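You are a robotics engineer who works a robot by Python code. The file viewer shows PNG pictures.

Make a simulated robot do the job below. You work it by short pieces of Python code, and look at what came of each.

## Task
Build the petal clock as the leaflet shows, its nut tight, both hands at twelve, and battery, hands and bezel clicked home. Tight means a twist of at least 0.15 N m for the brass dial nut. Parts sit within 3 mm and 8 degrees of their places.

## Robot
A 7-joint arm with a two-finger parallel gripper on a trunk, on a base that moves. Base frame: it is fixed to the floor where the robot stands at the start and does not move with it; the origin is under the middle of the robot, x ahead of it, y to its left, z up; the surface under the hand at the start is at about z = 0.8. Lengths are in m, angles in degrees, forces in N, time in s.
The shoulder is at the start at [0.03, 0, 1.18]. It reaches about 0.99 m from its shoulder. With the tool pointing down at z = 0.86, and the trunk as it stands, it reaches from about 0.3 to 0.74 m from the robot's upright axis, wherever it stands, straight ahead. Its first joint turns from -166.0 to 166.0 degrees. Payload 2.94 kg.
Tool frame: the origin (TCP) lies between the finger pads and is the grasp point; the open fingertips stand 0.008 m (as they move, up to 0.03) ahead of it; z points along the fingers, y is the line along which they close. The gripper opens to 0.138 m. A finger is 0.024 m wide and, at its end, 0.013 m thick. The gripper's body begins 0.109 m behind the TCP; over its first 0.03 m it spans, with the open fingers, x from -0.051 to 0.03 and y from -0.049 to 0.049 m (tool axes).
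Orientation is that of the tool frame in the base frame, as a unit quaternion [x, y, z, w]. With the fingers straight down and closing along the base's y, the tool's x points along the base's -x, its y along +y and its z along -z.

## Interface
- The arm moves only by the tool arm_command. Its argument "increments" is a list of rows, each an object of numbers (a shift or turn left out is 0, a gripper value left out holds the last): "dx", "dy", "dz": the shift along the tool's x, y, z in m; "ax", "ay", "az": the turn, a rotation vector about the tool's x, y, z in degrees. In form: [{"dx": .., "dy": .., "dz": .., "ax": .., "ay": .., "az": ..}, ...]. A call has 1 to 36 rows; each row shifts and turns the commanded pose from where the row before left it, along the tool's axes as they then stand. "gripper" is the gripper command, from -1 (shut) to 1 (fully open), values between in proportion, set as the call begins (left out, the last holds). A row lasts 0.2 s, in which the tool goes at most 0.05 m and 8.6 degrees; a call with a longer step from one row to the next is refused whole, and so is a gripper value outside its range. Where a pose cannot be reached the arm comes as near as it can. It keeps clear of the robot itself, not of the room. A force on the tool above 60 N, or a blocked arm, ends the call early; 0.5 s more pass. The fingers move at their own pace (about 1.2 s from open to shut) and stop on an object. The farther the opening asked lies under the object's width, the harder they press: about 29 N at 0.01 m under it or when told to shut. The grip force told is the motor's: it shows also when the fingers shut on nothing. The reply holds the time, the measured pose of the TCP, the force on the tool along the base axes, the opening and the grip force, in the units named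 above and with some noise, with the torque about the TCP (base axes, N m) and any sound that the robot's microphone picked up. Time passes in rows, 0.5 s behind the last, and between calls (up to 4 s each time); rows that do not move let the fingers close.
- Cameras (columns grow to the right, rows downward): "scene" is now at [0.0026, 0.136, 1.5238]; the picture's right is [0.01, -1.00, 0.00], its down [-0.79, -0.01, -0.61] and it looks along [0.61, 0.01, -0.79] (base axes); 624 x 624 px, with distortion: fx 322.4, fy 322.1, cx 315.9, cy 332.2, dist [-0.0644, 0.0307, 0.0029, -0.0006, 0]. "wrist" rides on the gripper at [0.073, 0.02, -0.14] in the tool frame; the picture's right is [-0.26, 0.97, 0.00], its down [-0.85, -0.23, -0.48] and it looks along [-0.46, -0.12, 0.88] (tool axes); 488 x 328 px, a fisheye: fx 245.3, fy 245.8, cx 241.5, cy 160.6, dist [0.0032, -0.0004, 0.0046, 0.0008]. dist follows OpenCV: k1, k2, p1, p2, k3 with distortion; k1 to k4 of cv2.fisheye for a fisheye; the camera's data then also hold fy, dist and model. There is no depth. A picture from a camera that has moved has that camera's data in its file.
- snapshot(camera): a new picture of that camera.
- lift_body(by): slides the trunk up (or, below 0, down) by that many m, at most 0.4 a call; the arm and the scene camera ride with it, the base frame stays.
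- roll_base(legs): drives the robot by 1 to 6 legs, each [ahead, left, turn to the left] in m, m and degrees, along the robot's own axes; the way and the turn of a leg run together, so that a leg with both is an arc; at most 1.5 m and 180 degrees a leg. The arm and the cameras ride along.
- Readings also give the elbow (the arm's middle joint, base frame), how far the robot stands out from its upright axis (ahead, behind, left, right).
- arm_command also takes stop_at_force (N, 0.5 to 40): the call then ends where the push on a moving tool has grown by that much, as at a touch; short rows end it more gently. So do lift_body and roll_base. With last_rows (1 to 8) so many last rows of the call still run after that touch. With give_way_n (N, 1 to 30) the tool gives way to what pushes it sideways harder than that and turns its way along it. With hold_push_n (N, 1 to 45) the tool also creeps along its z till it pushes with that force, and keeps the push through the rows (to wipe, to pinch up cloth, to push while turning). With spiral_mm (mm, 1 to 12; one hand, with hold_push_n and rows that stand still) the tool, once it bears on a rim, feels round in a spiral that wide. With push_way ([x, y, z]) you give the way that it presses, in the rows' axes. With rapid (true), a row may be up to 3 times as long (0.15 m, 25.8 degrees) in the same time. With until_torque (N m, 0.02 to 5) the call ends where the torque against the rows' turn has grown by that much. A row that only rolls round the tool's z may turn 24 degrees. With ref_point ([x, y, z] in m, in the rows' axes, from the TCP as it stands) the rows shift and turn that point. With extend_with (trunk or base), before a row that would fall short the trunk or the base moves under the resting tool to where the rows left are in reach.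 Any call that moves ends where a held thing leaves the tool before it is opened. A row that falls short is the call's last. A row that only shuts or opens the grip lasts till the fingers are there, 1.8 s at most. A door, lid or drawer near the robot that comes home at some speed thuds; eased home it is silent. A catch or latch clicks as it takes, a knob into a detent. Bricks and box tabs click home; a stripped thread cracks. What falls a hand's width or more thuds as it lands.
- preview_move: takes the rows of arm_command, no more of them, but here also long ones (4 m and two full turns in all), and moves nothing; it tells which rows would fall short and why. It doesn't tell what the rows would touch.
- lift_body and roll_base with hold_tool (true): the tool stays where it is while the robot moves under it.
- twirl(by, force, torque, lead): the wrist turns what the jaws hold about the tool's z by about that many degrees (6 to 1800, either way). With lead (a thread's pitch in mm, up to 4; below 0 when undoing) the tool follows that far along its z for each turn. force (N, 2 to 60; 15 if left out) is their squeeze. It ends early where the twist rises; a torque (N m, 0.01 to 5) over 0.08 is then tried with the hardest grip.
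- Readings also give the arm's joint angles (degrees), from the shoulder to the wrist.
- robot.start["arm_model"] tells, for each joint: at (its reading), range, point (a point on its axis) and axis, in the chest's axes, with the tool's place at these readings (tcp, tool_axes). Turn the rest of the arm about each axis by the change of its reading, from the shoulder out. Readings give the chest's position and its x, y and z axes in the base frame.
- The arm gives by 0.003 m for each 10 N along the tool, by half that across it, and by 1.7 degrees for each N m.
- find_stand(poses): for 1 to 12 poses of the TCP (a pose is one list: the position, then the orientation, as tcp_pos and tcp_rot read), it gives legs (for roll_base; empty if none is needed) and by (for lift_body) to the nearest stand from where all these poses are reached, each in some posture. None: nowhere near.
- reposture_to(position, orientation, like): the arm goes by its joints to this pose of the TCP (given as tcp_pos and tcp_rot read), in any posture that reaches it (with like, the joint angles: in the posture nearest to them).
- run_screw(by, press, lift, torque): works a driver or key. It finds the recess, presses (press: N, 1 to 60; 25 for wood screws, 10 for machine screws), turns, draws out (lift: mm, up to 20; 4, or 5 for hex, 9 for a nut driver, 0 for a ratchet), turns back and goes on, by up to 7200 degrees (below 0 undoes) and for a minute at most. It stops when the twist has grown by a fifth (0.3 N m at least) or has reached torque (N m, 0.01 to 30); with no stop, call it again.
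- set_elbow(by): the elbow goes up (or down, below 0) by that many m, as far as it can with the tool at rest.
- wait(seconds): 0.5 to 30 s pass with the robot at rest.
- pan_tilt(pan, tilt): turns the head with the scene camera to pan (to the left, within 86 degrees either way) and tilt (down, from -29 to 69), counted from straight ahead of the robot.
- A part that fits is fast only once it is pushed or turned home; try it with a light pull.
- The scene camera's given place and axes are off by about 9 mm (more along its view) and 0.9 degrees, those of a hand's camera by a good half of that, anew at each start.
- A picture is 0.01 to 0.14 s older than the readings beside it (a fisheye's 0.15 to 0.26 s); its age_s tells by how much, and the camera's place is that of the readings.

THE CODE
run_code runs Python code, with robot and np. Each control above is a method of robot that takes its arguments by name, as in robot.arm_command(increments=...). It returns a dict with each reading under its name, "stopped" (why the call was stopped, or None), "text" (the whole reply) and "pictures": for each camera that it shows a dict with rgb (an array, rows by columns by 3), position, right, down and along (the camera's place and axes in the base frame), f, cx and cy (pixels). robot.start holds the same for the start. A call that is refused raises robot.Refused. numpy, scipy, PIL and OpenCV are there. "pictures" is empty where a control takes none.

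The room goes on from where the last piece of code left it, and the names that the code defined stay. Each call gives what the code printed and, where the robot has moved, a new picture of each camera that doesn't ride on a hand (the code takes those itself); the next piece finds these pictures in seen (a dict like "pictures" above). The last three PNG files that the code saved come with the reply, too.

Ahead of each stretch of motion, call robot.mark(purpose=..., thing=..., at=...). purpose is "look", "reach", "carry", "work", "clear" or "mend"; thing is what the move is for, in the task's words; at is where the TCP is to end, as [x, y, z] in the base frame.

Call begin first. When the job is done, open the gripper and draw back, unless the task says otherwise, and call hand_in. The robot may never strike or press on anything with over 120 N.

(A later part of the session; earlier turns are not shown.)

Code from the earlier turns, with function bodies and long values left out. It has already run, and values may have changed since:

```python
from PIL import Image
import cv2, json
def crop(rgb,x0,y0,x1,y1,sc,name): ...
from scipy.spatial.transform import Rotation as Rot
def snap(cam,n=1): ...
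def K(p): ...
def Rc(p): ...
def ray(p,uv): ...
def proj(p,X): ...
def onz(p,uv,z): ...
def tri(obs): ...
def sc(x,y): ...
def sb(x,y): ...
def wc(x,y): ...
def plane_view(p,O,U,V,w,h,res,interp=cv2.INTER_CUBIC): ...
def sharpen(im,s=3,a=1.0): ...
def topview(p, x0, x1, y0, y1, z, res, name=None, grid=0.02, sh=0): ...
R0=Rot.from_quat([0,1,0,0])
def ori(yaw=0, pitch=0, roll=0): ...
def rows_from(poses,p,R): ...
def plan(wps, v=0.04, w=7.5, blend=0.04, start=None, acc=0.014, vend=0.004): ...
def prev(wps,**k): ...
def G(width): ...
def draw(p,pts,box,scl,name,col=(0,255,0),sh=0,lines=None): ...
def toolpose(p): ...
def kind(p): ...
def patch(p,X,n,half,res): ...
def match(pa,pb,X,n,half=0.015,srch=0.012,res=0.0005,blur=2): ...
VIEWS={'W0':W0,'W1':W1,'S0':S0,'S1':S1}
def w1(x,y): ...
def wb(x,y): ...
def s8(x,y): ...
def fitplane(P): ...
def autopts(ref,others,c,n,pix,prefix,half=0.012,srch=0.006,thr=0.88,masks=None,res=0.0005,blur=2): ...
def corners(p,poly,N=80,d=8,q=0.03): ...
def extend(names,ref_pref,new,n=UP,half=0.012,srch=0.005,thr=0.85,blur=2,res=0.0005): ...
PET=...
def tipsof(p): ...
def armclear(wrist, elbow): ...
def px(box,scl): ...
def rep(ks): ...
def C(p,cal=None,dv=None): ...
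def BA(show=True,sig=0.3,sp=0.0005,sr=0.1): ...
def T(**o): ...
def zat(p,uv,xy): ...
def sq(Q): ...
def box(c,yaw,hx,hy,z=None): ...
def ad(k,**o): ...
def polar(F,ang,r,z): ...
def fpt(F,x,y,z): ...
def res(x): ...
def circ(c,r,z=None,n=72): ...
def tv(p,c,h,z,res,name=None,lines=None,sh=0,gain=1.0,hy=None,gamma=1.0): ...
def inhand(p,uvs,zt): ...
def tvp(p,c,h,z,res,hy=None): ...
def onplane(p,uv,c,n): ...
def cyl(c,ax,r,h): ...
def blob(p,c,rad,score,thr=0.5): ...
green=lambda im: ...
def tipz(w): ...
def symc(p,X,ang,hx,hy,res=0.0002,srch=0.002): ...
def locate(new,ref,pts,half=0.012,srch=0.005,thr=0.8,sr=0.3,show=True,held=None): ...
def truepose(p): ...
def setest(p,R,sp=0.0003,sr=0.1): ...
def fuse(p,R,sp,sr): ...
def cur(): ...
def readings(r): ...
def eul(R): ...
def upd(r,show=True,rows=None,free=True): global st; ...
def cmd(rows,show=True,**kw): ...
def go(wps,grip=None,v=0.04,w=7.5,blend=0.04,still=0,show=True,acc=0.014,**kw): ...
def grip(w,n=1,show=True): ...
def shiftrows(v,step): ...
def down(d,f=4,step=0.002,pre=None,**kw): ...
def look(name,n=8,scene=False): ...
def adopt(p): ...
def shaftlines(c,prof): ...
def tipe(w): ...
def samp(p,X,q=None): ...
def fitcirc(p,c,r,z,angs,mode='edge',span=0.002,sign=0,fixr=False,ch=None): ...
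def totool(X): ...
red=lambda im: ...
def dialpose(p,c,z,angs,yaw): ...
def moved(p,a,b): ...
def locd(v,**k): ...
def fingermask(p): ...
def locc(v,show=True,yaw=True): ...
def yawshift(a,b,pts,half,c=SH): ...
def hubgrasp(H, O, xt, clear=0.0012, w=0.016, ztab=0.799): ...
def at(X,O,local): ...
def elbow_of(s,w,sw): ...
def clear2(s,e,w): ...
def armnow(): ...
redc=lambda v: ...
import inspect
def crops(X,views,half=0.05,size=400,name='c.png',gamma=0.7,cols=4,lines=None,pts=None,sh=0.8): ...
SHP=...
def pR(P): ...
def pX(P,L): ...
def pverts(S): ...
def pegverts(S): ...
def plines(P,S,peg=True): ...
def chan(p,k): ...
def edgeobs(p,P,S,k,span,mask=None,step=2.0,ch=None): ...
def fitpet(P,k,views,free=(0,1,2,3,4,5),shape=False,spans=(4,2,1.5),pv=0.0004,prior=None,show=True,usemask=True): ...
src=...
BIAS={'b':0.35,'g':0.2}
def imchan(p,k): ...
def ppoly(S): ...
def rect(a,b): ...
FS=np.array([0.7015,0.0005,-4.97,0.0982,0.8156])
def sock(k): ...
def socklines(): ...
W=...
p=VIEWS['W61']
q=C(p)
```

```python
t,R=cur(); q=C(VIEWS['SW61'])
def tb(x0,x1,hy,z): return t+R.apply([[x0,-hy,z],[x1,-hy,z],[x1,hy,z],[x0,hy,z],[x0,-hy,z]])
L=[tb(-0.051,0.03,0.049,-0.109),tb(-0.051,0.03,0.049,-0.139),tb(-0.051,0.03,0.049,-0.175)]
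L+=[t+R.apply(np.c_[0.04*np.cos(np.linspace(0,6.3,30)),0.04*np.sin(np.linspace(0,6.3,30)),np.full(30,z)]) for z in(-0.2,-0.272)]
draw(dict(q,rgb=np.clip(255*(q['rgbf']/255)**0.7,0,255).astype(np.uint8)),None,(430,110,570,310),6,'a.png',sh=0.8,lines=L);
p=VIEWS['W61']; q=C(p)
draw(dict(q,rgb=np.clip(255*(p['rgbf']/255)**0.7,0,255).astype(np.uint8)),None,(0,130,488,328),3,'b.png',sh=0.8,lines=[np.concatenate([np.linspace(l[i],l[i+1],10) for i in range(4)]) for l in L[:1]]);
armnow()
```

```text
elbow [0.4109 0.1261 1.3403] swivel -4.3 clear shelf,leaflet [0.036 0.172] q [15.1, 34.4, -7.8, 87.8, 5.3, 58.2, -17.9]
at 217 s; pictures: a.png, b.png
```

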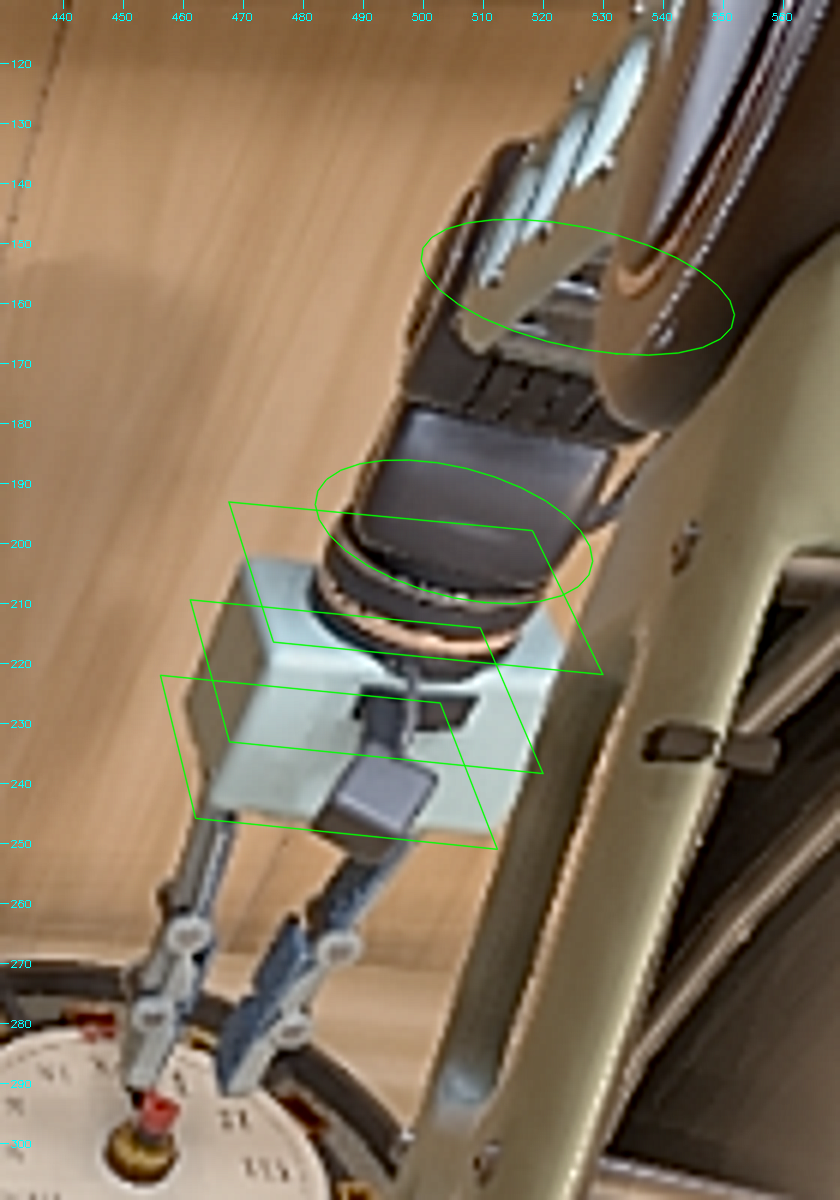

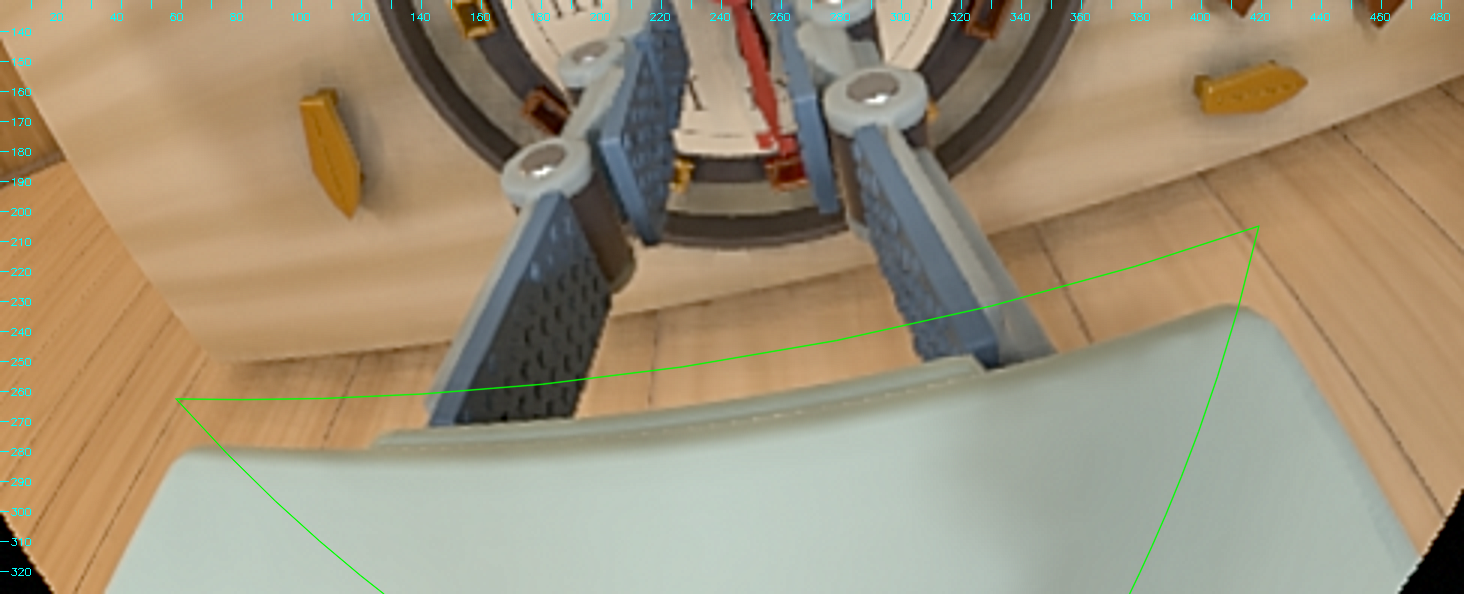

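```python
SHP['b'].update(t=0.0056,peg=[0.0055,0.004,0.008,0.0102]); SHP['g']=dict(xs=[0,0.0354,0.053,0.0622],ws=[0.0066,0.0114,0.0063,0],t=0.0056,peg=[0.0055,0.004,0.004,0.0102]); BIAS.update(b=0.15,g=0.0)
PP={}
PP['b2']=fitpet([0.728,0.1978,0.8151,-3.4,0,0],'b',['W29','W28','W10','W42','W26','W38','W61','W47'],free=(0,1,2,3))
GX={'b':0.027,'g':0.031}; GW={'b':0.050,'g':0.0228}
def grasppose(P,k,flip=False,depth=0.0052,yaw=None):
    X=pX(P,[GX[k],0,0]); X[2]=P[2]-depth+tipe(GW[k]); return X,ori(P[3]+(180 if flip else 0))
X,O=grasppose(PP['b2'],'b'); print(X,eul(O))
robot.mark(purpose='reach',thing='brown petal',at=X.tolist())
t,R=cur()
go([([0.735,0.12,0.912],None),(X+[0,0,0.024],O)],grip=G(0.066),still=2,blend=0.06)
p=look('W62'); armnow()
P=fitpet(PP['b2'],'b',['W62'],free=(0,1,2,3),pv=1e-6)
crops(pX(P,[0.035,0,-0.003]),['W62'],0.07,1000,'c.png',cols=1,lines=plines(P,SHP['b']),pts=tipsof(p))
```

```text
fit b [0.7283 0.1983 0.8156] [-3.57  0.    0.  ] n [86, 66, 61, 66, 54, 62, 57, 54] med px 0.13 off [[-0.1, -1.1], [-1.0, -0.9], [0.1, -1.0], [0.0, 0.0], [0.4, -0.3], [0.2, -0.6], [0.1, 0.2], [0.2, -0.2]] 
[0.7552 0.1966 0.8419] [-3.57 -0.    0.  ]
t 219.0 est [0.7546 0.1957 0.8652] [-3.86  0.15 -0.26] inn [-1.1 -1.5 -1.1] F [-0.48, 0.11, -0.16] T [-0.02, -0.04, 0.02] open 0.0658 g 0.1 |  
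elbow [0.4476 0.2057 1.3126] swivel -3.1 clear shelf,leaflet [0.031 0.162] q [-4.0, 40.5, -4.9, 85.4, 3.5, 54.1, 2.1]
fit b [0.7269 0.1984 0.8191] [-3.13  0.    0.  ] n [91] med px 0.13 off
at 219 s; pictures: scene, c.png
```

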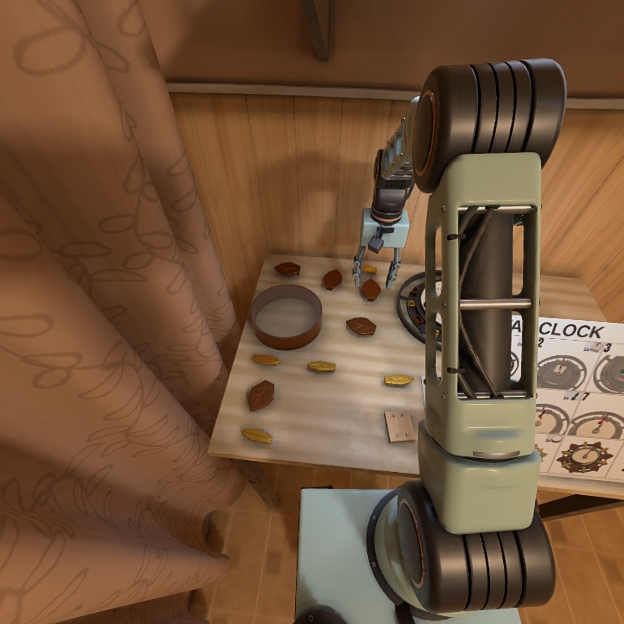

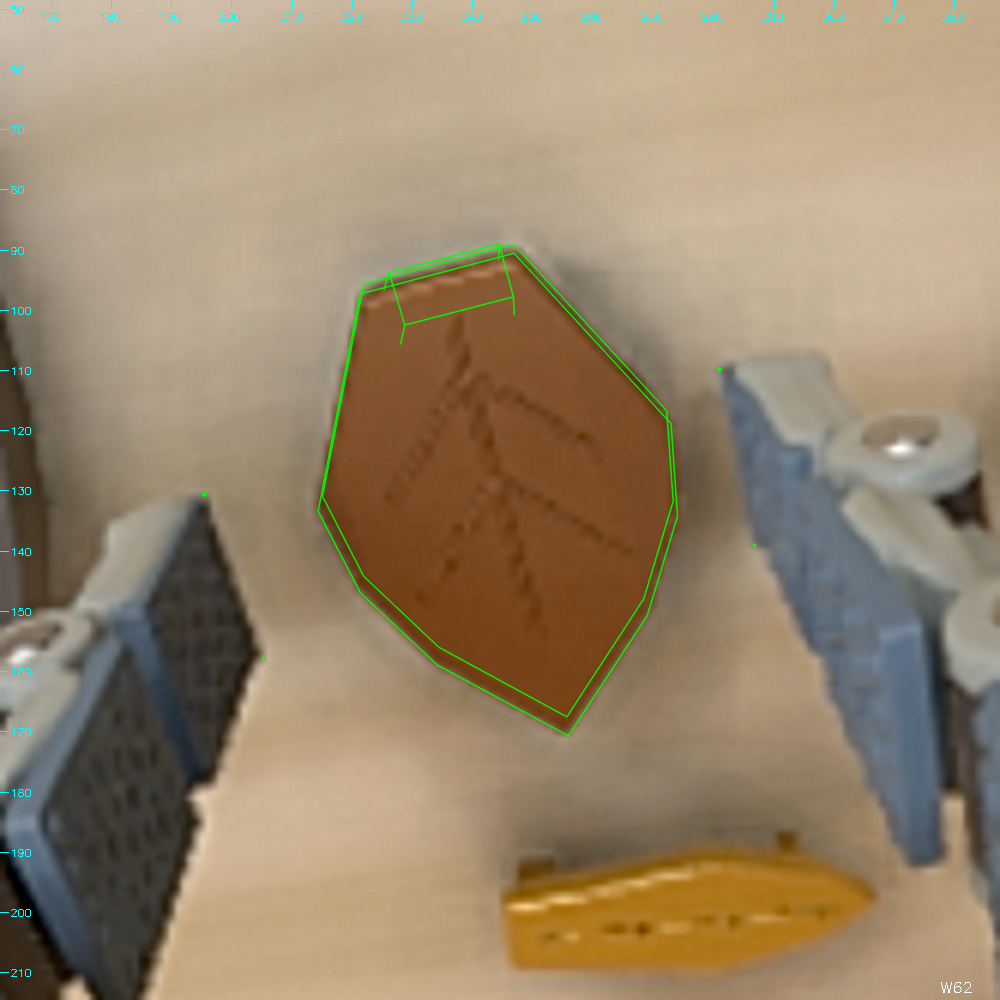

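```python
src=inspect.getsource(fitpet) if False else src
src2=src.replace("r.append([(bias-BIAS[k])/0.03])","r.append([(bias-BIAS[k])/SB,(s['t']-S['t'])/ST])")
SB=0.02; ST=1e-5
exec(src2)
for bz in (0.0,0.3,0.6):
    BIAS['b']=bz
    P,s=fitpet([0.7283,0.1983,0.8150,-3.5,0,0],'b',['W62','W29','W28','W10','W42','W26','W38','W61','W47'],free=(0,1,3),shape=True,spans=(3,2,1.5),pv=0.0012)
    P,s=fitpet([0.7283,0.1983,0.8150,-3.5,0,0],'b',['W62'],free=(0,1,3),shape=True,spans=(3,2,1.5),pv=1e-6)
crops(pX(P,[0.035,0,-0.003]),['W62'],0.045,1000,'c.png',cols=1,lines=plines(P,s),sh=0)
```

```text
fit b [0.7282 0.1996 0.815 ] [-3.64  0.    0.  ] n [65, 34, 22, 59, 67, 55, 65, 57, 54] med px 0.12 off [[-1.1, 0.5], [-0.8, -0.9], [-1.5, -0.1], [-0.3, -0.8], [-0.5, 0.3], [-0.0, -0.2], [-0.3, -0.4], [-0.4, 0.2], [0.8, -0.1]] ({'xs': [0.0, 28.5, 42.5, 56.3, 73.5], 'ws': [10.5, 26.0, 23.7, 16.2, 0.0], 't': 5.6, 'peg': [5.5, 4.0, 8.0, 10.2]}, np.float64(-0.24))
fit b [0.7283 0.198  0.815 ] [-3.19  0.    0.  ] n [92] med px 0.14 off  ({'xs': [0.0, 27.7, 41.3, 55.4, 73.0], 'ws': [10.9, 25.8, 23.9, 16.7, 0.0], 't': 5.6, 'peg': [5.5, 4.0, 8.0, 10.2]}, np.float64(-0.0))
fit b [0.7283 0.1998 0.815 ] [-3.67  0.    0.  ] n [57, 30, 20, 60, 66, 55, 64, 57, 52] med px 0.12 off [[-1.2, 0.7], [-0.9, -0.7], [-1.5, -0.1], [-0.4, -0.8], [-0.6, 0.3], [-0.1, -0.1], [-0.4, -0.3], [-0.5, 0.2], [0.8, -0.1]] ({'xs': [0.0, 28.3, 42.1, 56.4, 73.3], 'ws': [10.4, 25.8, 23.8, 16.0, 0.0], 't': 5.6, 'peg': [5.5, 4.0, 8.0, 10.2]}, np.float64(-0.17))
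fit b [0.7286 0.198  0.815 ] [-3.17  0.    0.  ] n [92] med px 0.14 off  ({'xs': [0.0, 27.6, 41.0, 55.0, 72.3], 'ws': [10.7, 25.6, 23.6, 16.4, 0.0], 't': 5.6, 'peg': [5.5, 4.0, 8.0, 10.2]}, np.float64(0.3))
fit b [0.7283 0.1998 0.815 ] [-3.67  0.    0.  ] n [57, 30, 20, 60, 66, 55, 64, 57, 52] med px 0.12 off [[-1.2, 0.7], [-0.9, -0.7], [-1.5, -0.1], [-0.4, -0.8], [-0.6, 0.3], [-0.1, -0.1], [-0.4, -0.3], [-0.5, 0.2], [0.8, -0.1]] ({'xs': [0.0, 28.3, 42.1, 56.4, 73.3], 'ws': [10.4, 25.8, 23.8, 16.0, 0.0], 't': 5.6, 'peg': [5.5, 4.0, 8.0, 10.2]}, np.float64(-0.17))
fit b [0.7288 0.198  0.815 ] [-3.16  0.    0.  ] n [92] med px 0.13 off  ({'xs': [0.0, 27.4, 40.6, 54.6, 71.7], 'ws': [10.6, 25.3, 23.4, 16.2, 0.0], 't': 5.6, 'peg': [5.5, 4.0, 8.0, 10.2]}, np.float64(0.6))
at 219 s; pictures: c.png
```

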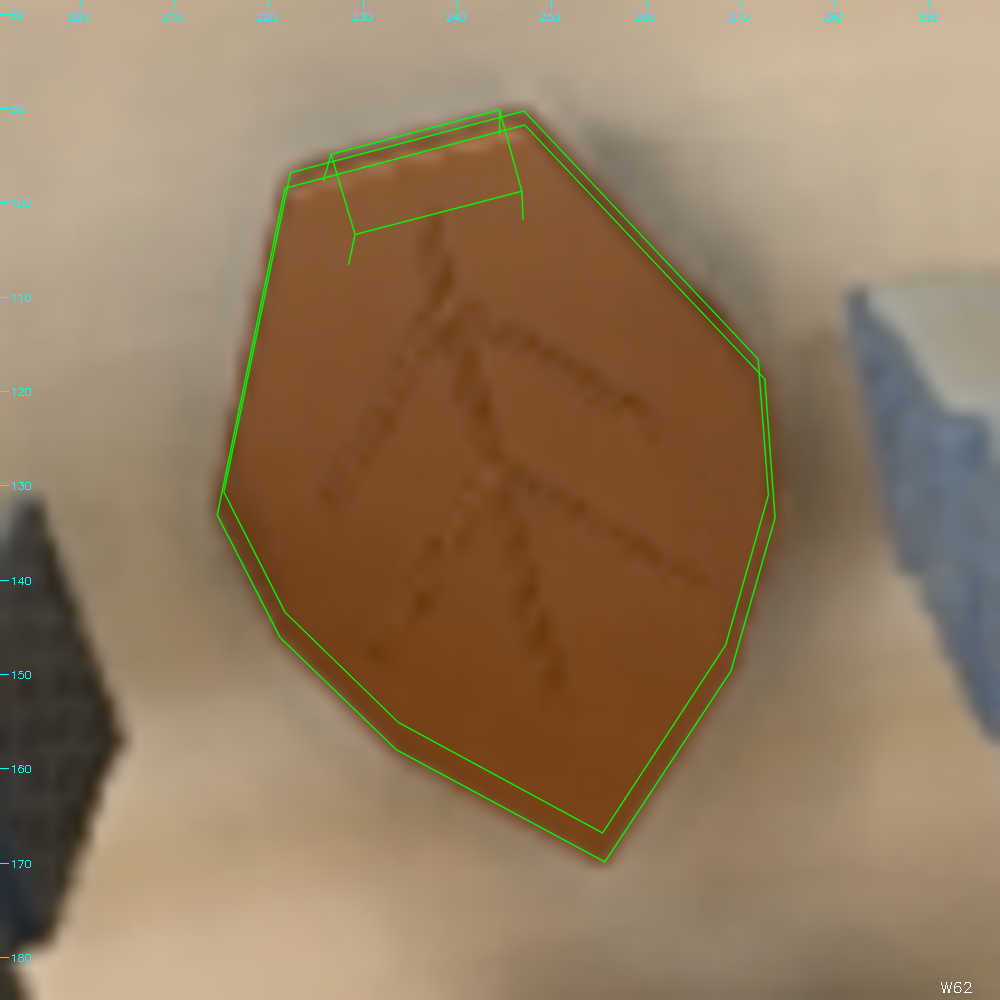

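```python
SHP['b'].update(xs=[0,0.0280,0.0417,0.0558,0.0733],ws=[0.0107,0.02585,0.02385,0.0165,0],peg=[0.0057,0.004,0.008,0.0102]); BIAS['b']=0.0; GW['b']=0.0517
P=fitpet(PP['b2'],'b',['W62'],free=(0,1,2,3),pv=1e-6); PP['b2']=P
X,O=grasppose(P,'b'); print(X)
go([(X,O)],v=0.012,acc=0.008)
grip(0.041)
cmd([dict(dx=0)]*2)
p=look('W63')
P=fitpet(P,'b',['W63'],free=(0,1,2,3),pv=1e-6)
def inhand(P,p):
    t,R=truepose(p); return np.round(R.inv().apply(np.array(P[:3])-t)*1000,2),np.round((R.inv()*pR(P)*R0).as_rotvec(degrees=True),2)
print(inhand(P,p))
crops(pX(P,[0.035,0,-0.003]),['W63'],0.06,1000,'c.png',cols=1,lines=plines(P,SHP['b']),pts=tipsof(p))
```

```text
fit b [0.7281 0.198  0.815 ] [-3.18  0.    0.  ] n [93] med px 0.15 off  
[0.7551 0.1965 0.8412]
t 220.1 est [0.7547 0.196  0.8414] [-2.94 -0.25  0.15] inn [-0.8 -1.2  0.4] F [-0.1, -0.3, -1.1] T [-0.04, 0.0, -0.04] open 0.0658 g 0.0 |  
t 220.9 est [0.7547 0.196  0.8414] [-2.94 -0.25  0.15] inn [-0.6 -0.8  0.3] F [0.07, -0.05, -0.21] T [-0.03, -0.02, -0.01] open 0.0521 g 29.0 |  
t 221.4 est [0.7547 0.196  0.8414] [-2.94 -0.25  0.15] inn [-0.6 -0.7  0.3] F [-0.6, -0.24, -0.29] T [0.01, 0.01, -0.01] open 0.0521 g 28.6 |  
fit b [0.7276 0.1973 0.8147] [-2.96  0.    0.  ] n [88] med px 0.19 off  
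(array([27.  , -0.09, 26.85]), array([ 0.15, -0.25,  0.02]))
at 221 s; pictures: scene, c.png
```

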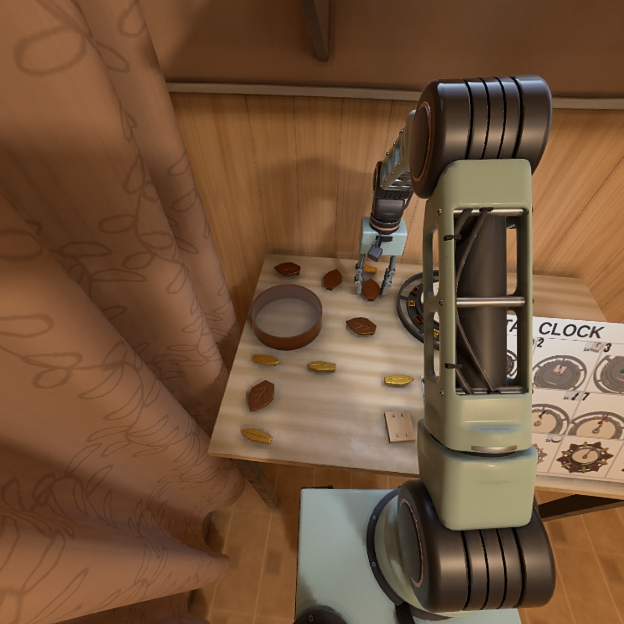

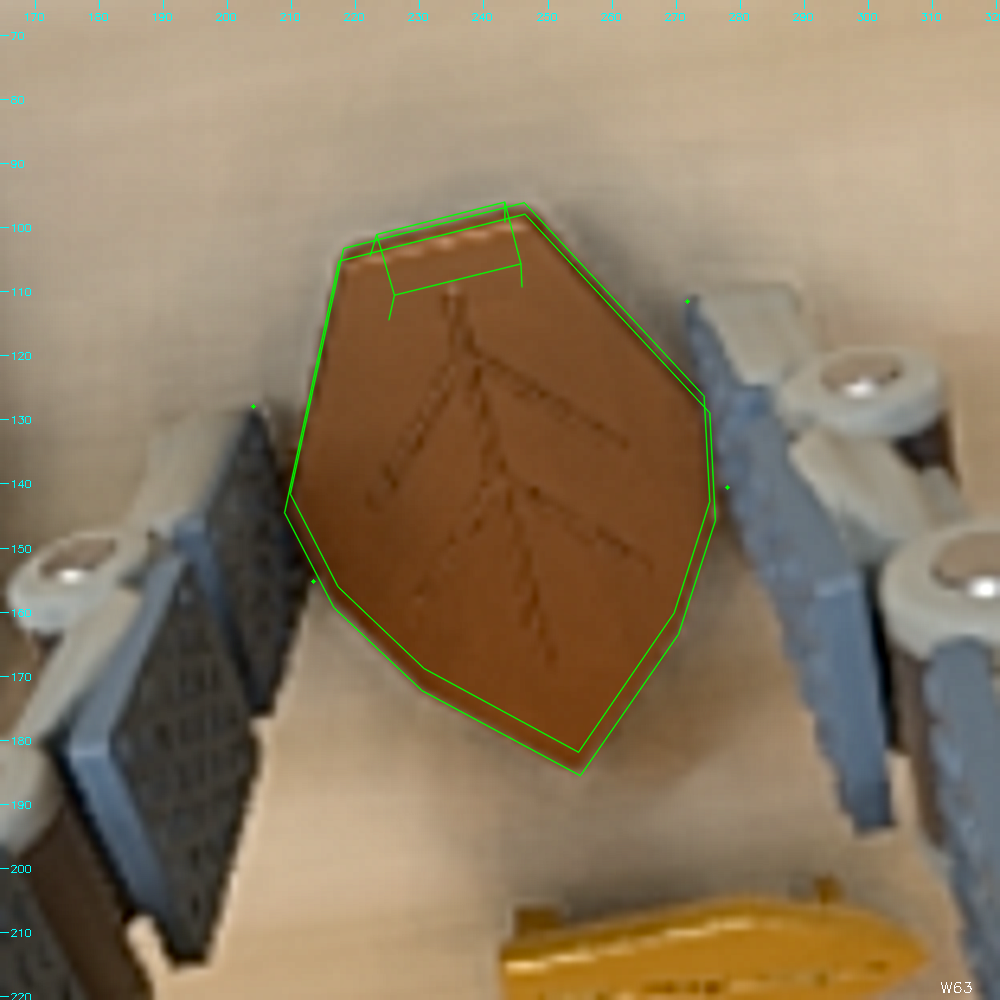

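```python
HELD={}
def sethand(P,p):
    t,R=truepose(p); HELD['t']=R.inv().apply(np.array(P[:3])-t); HELD['R']=R.inv()*pR(P)
def heldP(t=None,R=None):
    if t is None: t,R=cur()
    return np.r_[t+R.apply(HELD['t']),(R*HELD['R']).as_euler('ZYX',degrees=True)]
def placepose(k,h,kind):
    # tool pose that puts the peg's bottom h above the socket's top
    S=SHP[kind]; Rp=Rot.from_euler('z',FS[2]-30*k,degrees=True); o=sock(k)+[0,0,h]-Rp.apply([S['peg'][0],0,-S['t']-S['peg'][3]])
    R=Rp*HELD['R'].inv(); return o-R.apply(HELD['t']),R
sethand(P,p); HELD['R']=R0.inv()
X,O=placepose(0,0.005,'b'); print(X,eul(O))
robot.mark(purpose='carry',thing='brown petal',at=(X-[0,0,0.0125]).tolist())
t,R=cur()
go([([t[0],t[1],0.884],None),([X[0]-0.002,X[1]+0.01,0.884],O),(X,O)],still=2,blend=0.03)
p=look('W64'); armnow(); locc('W64')
P=fitpet(heldP(*truepose(p)),'b',['W64'],free=(0,1,2,3),pv=1e-6); print(inhand(P,p))
crops(pX(P,[0.02,0,-0.003]),['W64'],0.075,1100,'c.png',cols=1,lines=plines(P,SHP['b'])+socklines())
```

```text
[ 0.8206 -0.0098  0.8632] [-4.97 -0.    0.  ]
t 223.9 est [ 0.8207 -0.0095  0.863 ] [-4.96 -0.04 -0.14] inn [ 0.3  0.4 -0.4] F [-0.04, 0.06, -0.49] T [0.01, -0.01, -0.04] open 0.0521 g 28.6 |  
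elbow [0.4981 0.1042 1.2253] swivel -4.5 clear shelf,leaflet [0.091 0.079] q [15.0, 57.6, -5.2, 53.1, 4.5, 69.4, -14.6]
locc W64 53 res 0.055 shift mm [0.49 1.47 0.23] dyaw -0.32 -> [ 0.8212 -0.0088  0.8632] [-5.28 -0.04 -0.14]
fit b [ 0.794  -0.0062  0.8367] [-5.8   0.04 -0.14] n [94] med px 0.2 off  
(array([27.25,  0.13, 26.56]), array([-0.  ,  0.  ,  0.52]))
at 224 s; pictures: scene, c.png
```

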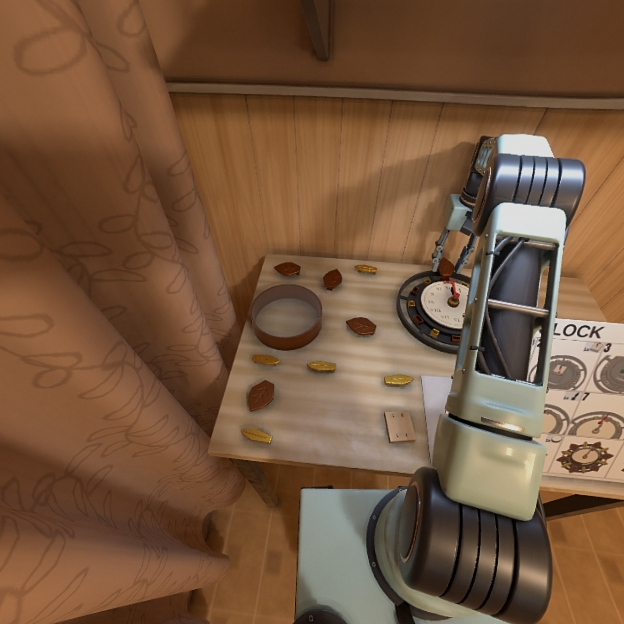

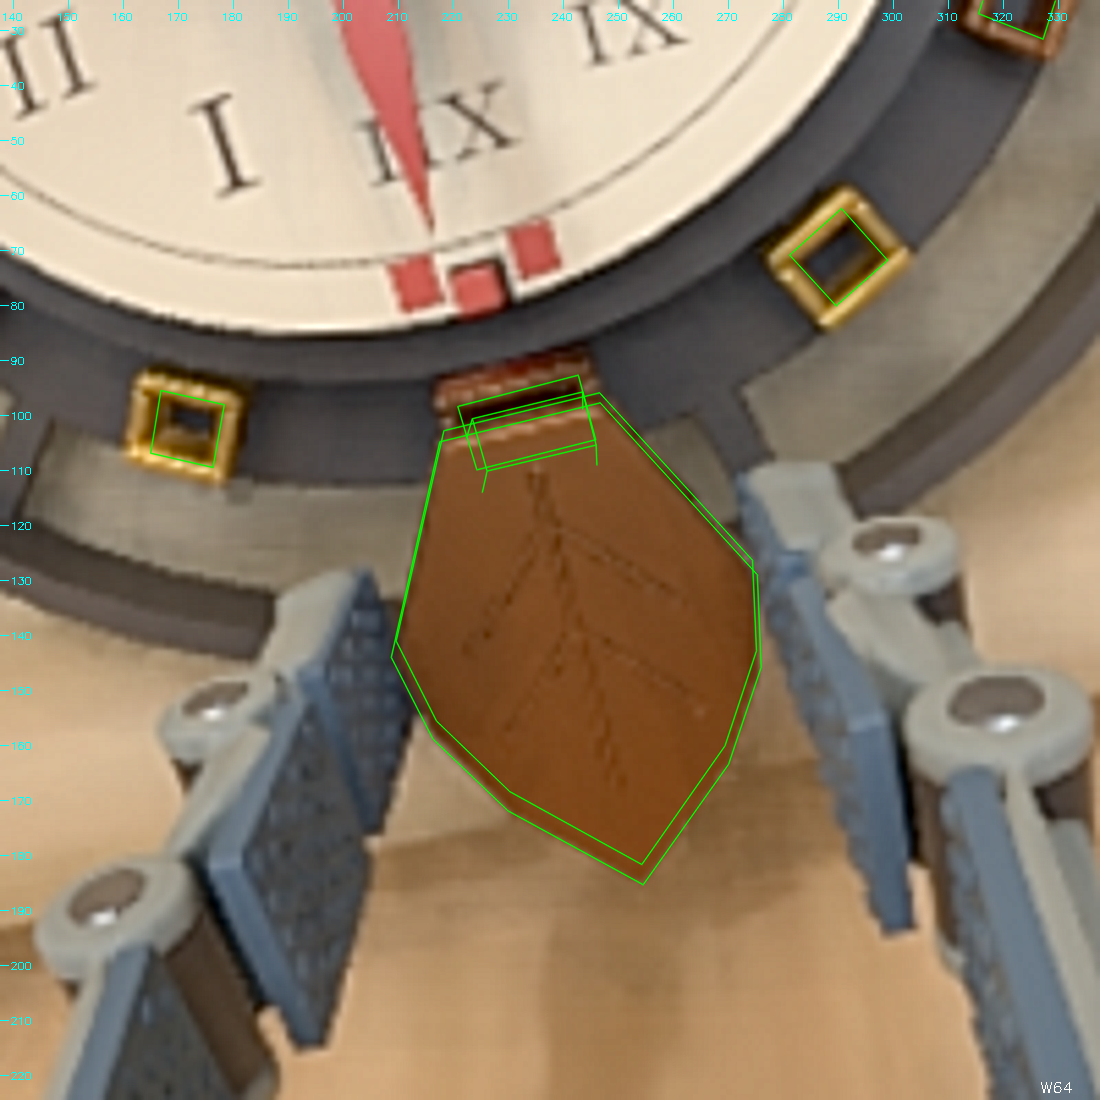

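```python
adopt(p); HELD['t']=np.array([27.1,0.0,26.7])*1e-3
X,O=placepose(0,0.003,'b'); t,R=cur(); print(np.round((X-t)*1000,2))
robot.mark(purpose='work',thing='brown petal',at=(X-[0,0,0.011]).tolist())
rows=rows_from([((t+X)/2,O),(X,O)]+[(X-[0,0,0.002*i],O) for i in range(1,8)],t,R)
r=cmd(rows,stop_at_force=3)
print(r['text'][:300])
cmd([dict(dx=0)]*2)
p=look('W65'); locc('W65')
P=fitpet(heldP(*truepose(p)),'b',['W65'],free=(0,1,2,3,4),pv=1e-6); print(inhand(P,p))
crops(pX(P,[0.02,0,-0.003]),['W65'],0.075,1100,'c.png',cols=1,lines=plines(P,SHP['b'],False)+socklines())
```

```text
[-0.53 -1.11 -2.14]
t 226.4 est [ 0.8202 -0.0102  0.8506] [-4.94 -0.03 -0.15] inn None F [-0.1, 0.1, 0.3] T [0.02, 0.01, 0.0] open 0.0521 g 28.5 | stopped in row 9: the force on the tool changed by as much a {'stopped in row 9': "the force on the tool changed by as much as was asked; the commanded pose now lies on the row's line, as far along as the tool got"}
t: 226.4
tcp_pos: [0.8202, -0.0105, 0.8509]
tcp_rot: [0.043, 0.999, -0.001, 0.0]
ft_force: [-0.1, 0.1, 0.3]
torque: [0.02, 0.01, 0.0]
opening: 0.0521
gripper_force: 28.5
joint angles: [15.1, 58.3, -5.2, 54.0, 4.5, 67.8, -14.7]
elbow: [0.5023, 0.1023, 1.2232]
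joints allow a turn about the tool's z of
t 226.8 est [ 0.8202 -0.0102  0.8506] [-4.94 -0.03 -0.15] inn [0. 0. 0.] F [-0.1, -0.01, -0.23] T [0.01, 0.02, -0.04] open 0.0521 g 29.0 |  
locc W65 52 res 0.038 shift mm [0.5  0.97 0.57] dyaw -0.26 -> [ 0.8207 -0.0098  0.8512] [-5.19 -0.03 -0.15]
fit b [ 0.7931 -0.0071  0.825 ] [-5.66 -0.32 -0.15] n [93] med px 0.14 off  
(array([27.72,  0.26, 26.22]), array([ 0.  , -0.35,  0.47]))
at 227 s; pictures: scene, c.png
```

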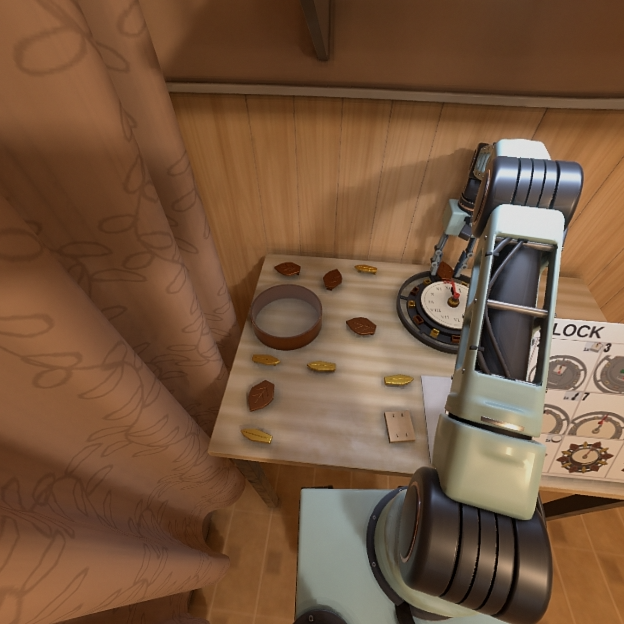

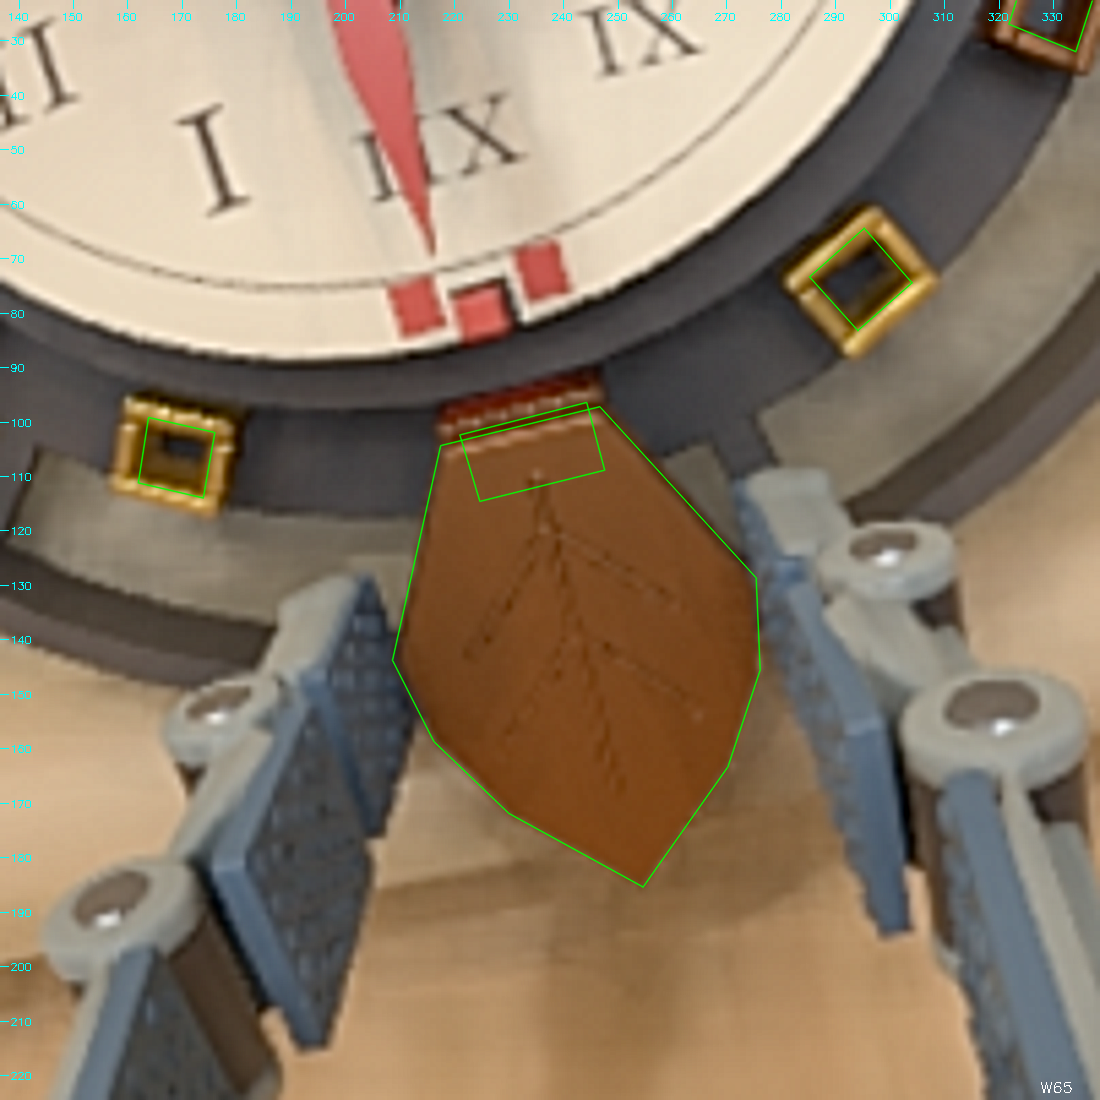

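```python
def initP(c,ang,k): L=0.036 if k=='b' else 0.031; a=np.radians(ang); return [c[0]-L*np.cos(a),c[1]-L*np.sin(a),0.815,ang,0,0]
PP['b3']=fitpet(initP(PET['b3'],-13,'b'),'b',['W62','W63','W29','W28','W61'],free=(0,1,3),spans=(8,5,3,2,1.5))
PP['b6']=fitpet(initP(PET['b6'],107,'b'),'b',['W37','W26','W38','W61','W57'],free=(0,1,3),spans=(6,5,3,2,1.5))
PP['b4']=fitpet(initP(PET['b4'],160,'b'),'b',['W21','W22','W20'],free=(0,1,3),spans=(8,5,3,2,1.5))
PP['b1']=fitpet(initP(PET['b1'],75,'b'),'b',['W29','W4','W3','W37','W7'],free=(0,1,3),spans=(8,5,3,2,1.5))
PP['b5']=fitpet(initP(PET['b5'],78,'b'),'b',['W62','W63','SW61'],free=(0,1,3),spans=(6,5,3,2,1.5))
ims=[]
for k,v in[('b3','W62'),('b6','W61'),('b4','W20'),('b1','W4'),('b5','W62'),('b5','SW61')]:
    crops(pX(PP[k],[0.035,0,0]),[v],0.06,450,'x.png',cols=1,lines=plines(PP[k],SHP['b'],False)); ims.append(np.array(Image.open('x.png')))
import os; os.remove('x.png')
Image.fromarray(np.vstack([np.hstack(ims[:3]),np.hstack(ims[3:])])).save('c.png')
```

```text
fit b [0.7674 0.3057 0.815 ] [-18.49   0.     0.  ] n [40, 53, 30, 24, 40] med px 0.11 off [[0.5, -0.3], [-0.2, -0.8], [-0.5, -0.9], [-0.5, -0.9], [0.6, -0.1]] 
fit b [ 0.5945 -0.232   0.815 ] [106.04   0.     0.  ] n [15, 14, 19, 12, 17] med px 0.58 off [[-0.0, 0.0], [0.2, 0.4], [-0.2, -0.0], [0.0, -0.2], [0.1, -0.1]] 
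fit b [0.4845 0.4331 0.815 ] [152.78   0.     0.  ] n [92, 92, 83] med px 0.12 off [[0.0, -0.7], [-0.3, -0.6], [-0.1, 0.4]] 
fit b [0.6283 0.1972 0.815 ] [71.41  0.    0.  ] n [95, 48, 72, 46, 48] med px 0.15 off [[-0.8, -0.2], [0.0, 0.1], [-0.4, -0.5], [0.3, -0.1], [0.4, -1.0]] 
fit b [0.8337 0.3851 0.815 ] [83.35  0.    0.  ] n [30, 30, 18] med px 0.11 off [[0.2, -0.1], [-0.8, -0.1], [0.2, 0.4]]
at 227 s; pictures: c.png
```

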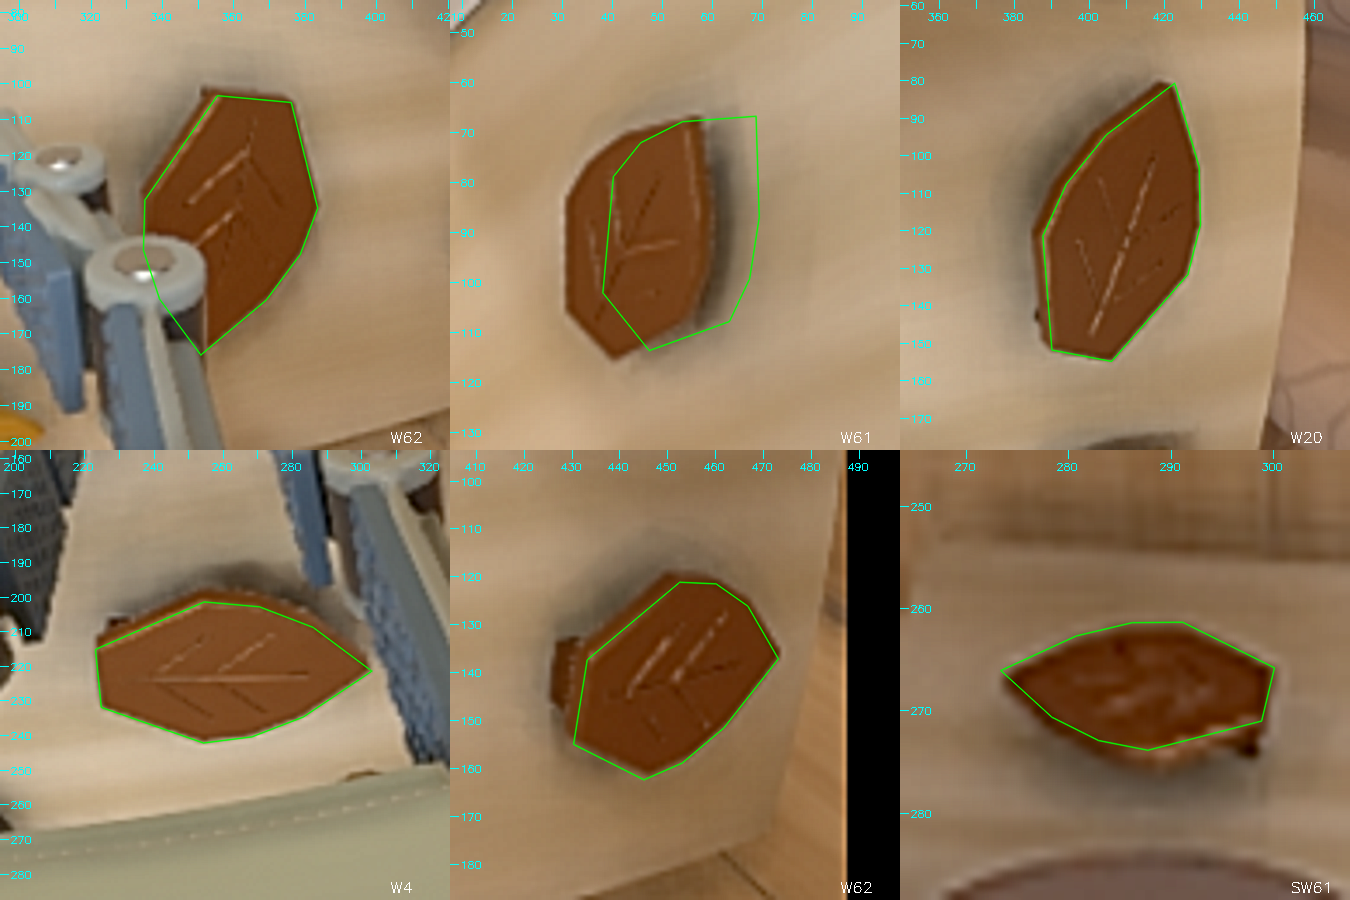

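```python
PP['b6']=fitpet([0.594,-0.25,0.815,106,0,0],'b',['W37','W26','W38','W61','W57'],free=(0,1,3),spans=(6,5,3,2,1.5))
NV=[66]
def lk(scene=False):
    n='W%d'%NV[0]; NV[0]+=1; return n,look(n,8,scene)
NAME={'b':'brown petal','g':'gold petal'}; OPEN={'b':0.066,'g':0.036}
def release(k,w=None):
    t,R=cur(); robot.mark(purpose='clear',thing=NAME[k],at=(t+[0,0,0.03]).tolist()); grip(w or OPEN[k])
def hover(name,flip=False,via=(),zt=0.895,O=None,h=0.024,X=None):
    k=name[0]; X_,O_=grasppose(PP[name],k,flip); O=O_ if O is None else O; X=X_ if X is None else X; t,R=cur()
    robot.mark(purpose='reach',thing=NAME[k],at=X.tolist())
    H=X+[0,0,h]; d=np.array((via[-1][0] if via else t)[:2])-H[:2]; d=d/np.linalg.norm(d)*0.02
    go([([t[0],t[1],zt],None),*via,([H[0]+d[0],H[1]+d[1],max(H[2]+0.015,zt-0.01)],O),(H,O)],grip=G(OPEN[k]),still=2,blend=0.035)
    n,p=lk(); armnow()
    P=fitpet(PP[name],k,[n],free=(0,1,2,3),pv=1e-6,spans=(6,4,2,1.5),prior=[1,1,0.0002,100,1,1]); PP[name]=P
    crops(pX(P,[0.035,0,-0.003]),[n],0.07,700,'c.png',cols=1,lines=plines(P,SHP[k],False),pts=tipsof(p))
    return P
release('b')
hover('b3',via=[([0.80,0.15,0.895],None)])
s=snap('scene',4); Image.fromarray(s['rgb']).crop((380,240,560,380)).resize((1080,840),Image.BICUBIC).save('s.png')
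```

```text
fit b [ 0.5949 -0.2421  0.815 ] [113.19   0.     0.  ] n [35, 35, 33, 30, 33] med px 0.48 off [[-0.8, 0.0], [-0.7, 0.2], [-0.0, -0.1], [0.2, -0.3], [0.2, 0.0]] 
t 227.6 est [ 0.8202 -0.0102  0.8506] [-4.94 -0.03 -0.15] inn [-0.3  0.5  0.1] F [-0.05, 0.08, 0.19] T [0.0, 0.01, -0.01] open 0.0659 g 0.0 |  
t 230.8 est [0.7922 0.2972 0.865 ] [-18.2    0.19   0.1 ] inn [-1.2  0.1 -0.3] F [0.4, -0.23, 0.08] T [0.01, -0.01, -0.02] open 0.0659 g 0.0 |  
elbow [0.4717 0.2534 1.2763] swivel -4.0 clear shelf,leaflet [0.05  0.154] q [-13.9, 47.7, -6.5, 72.2, 5.5, 60.2, 24.9]
fit b [0.7664 0.3059 0.815 ] [-17.63   0.     0.  ] n [77] med px 0.14 off
at 231 s; pictures: scene, c.png, s.png
```

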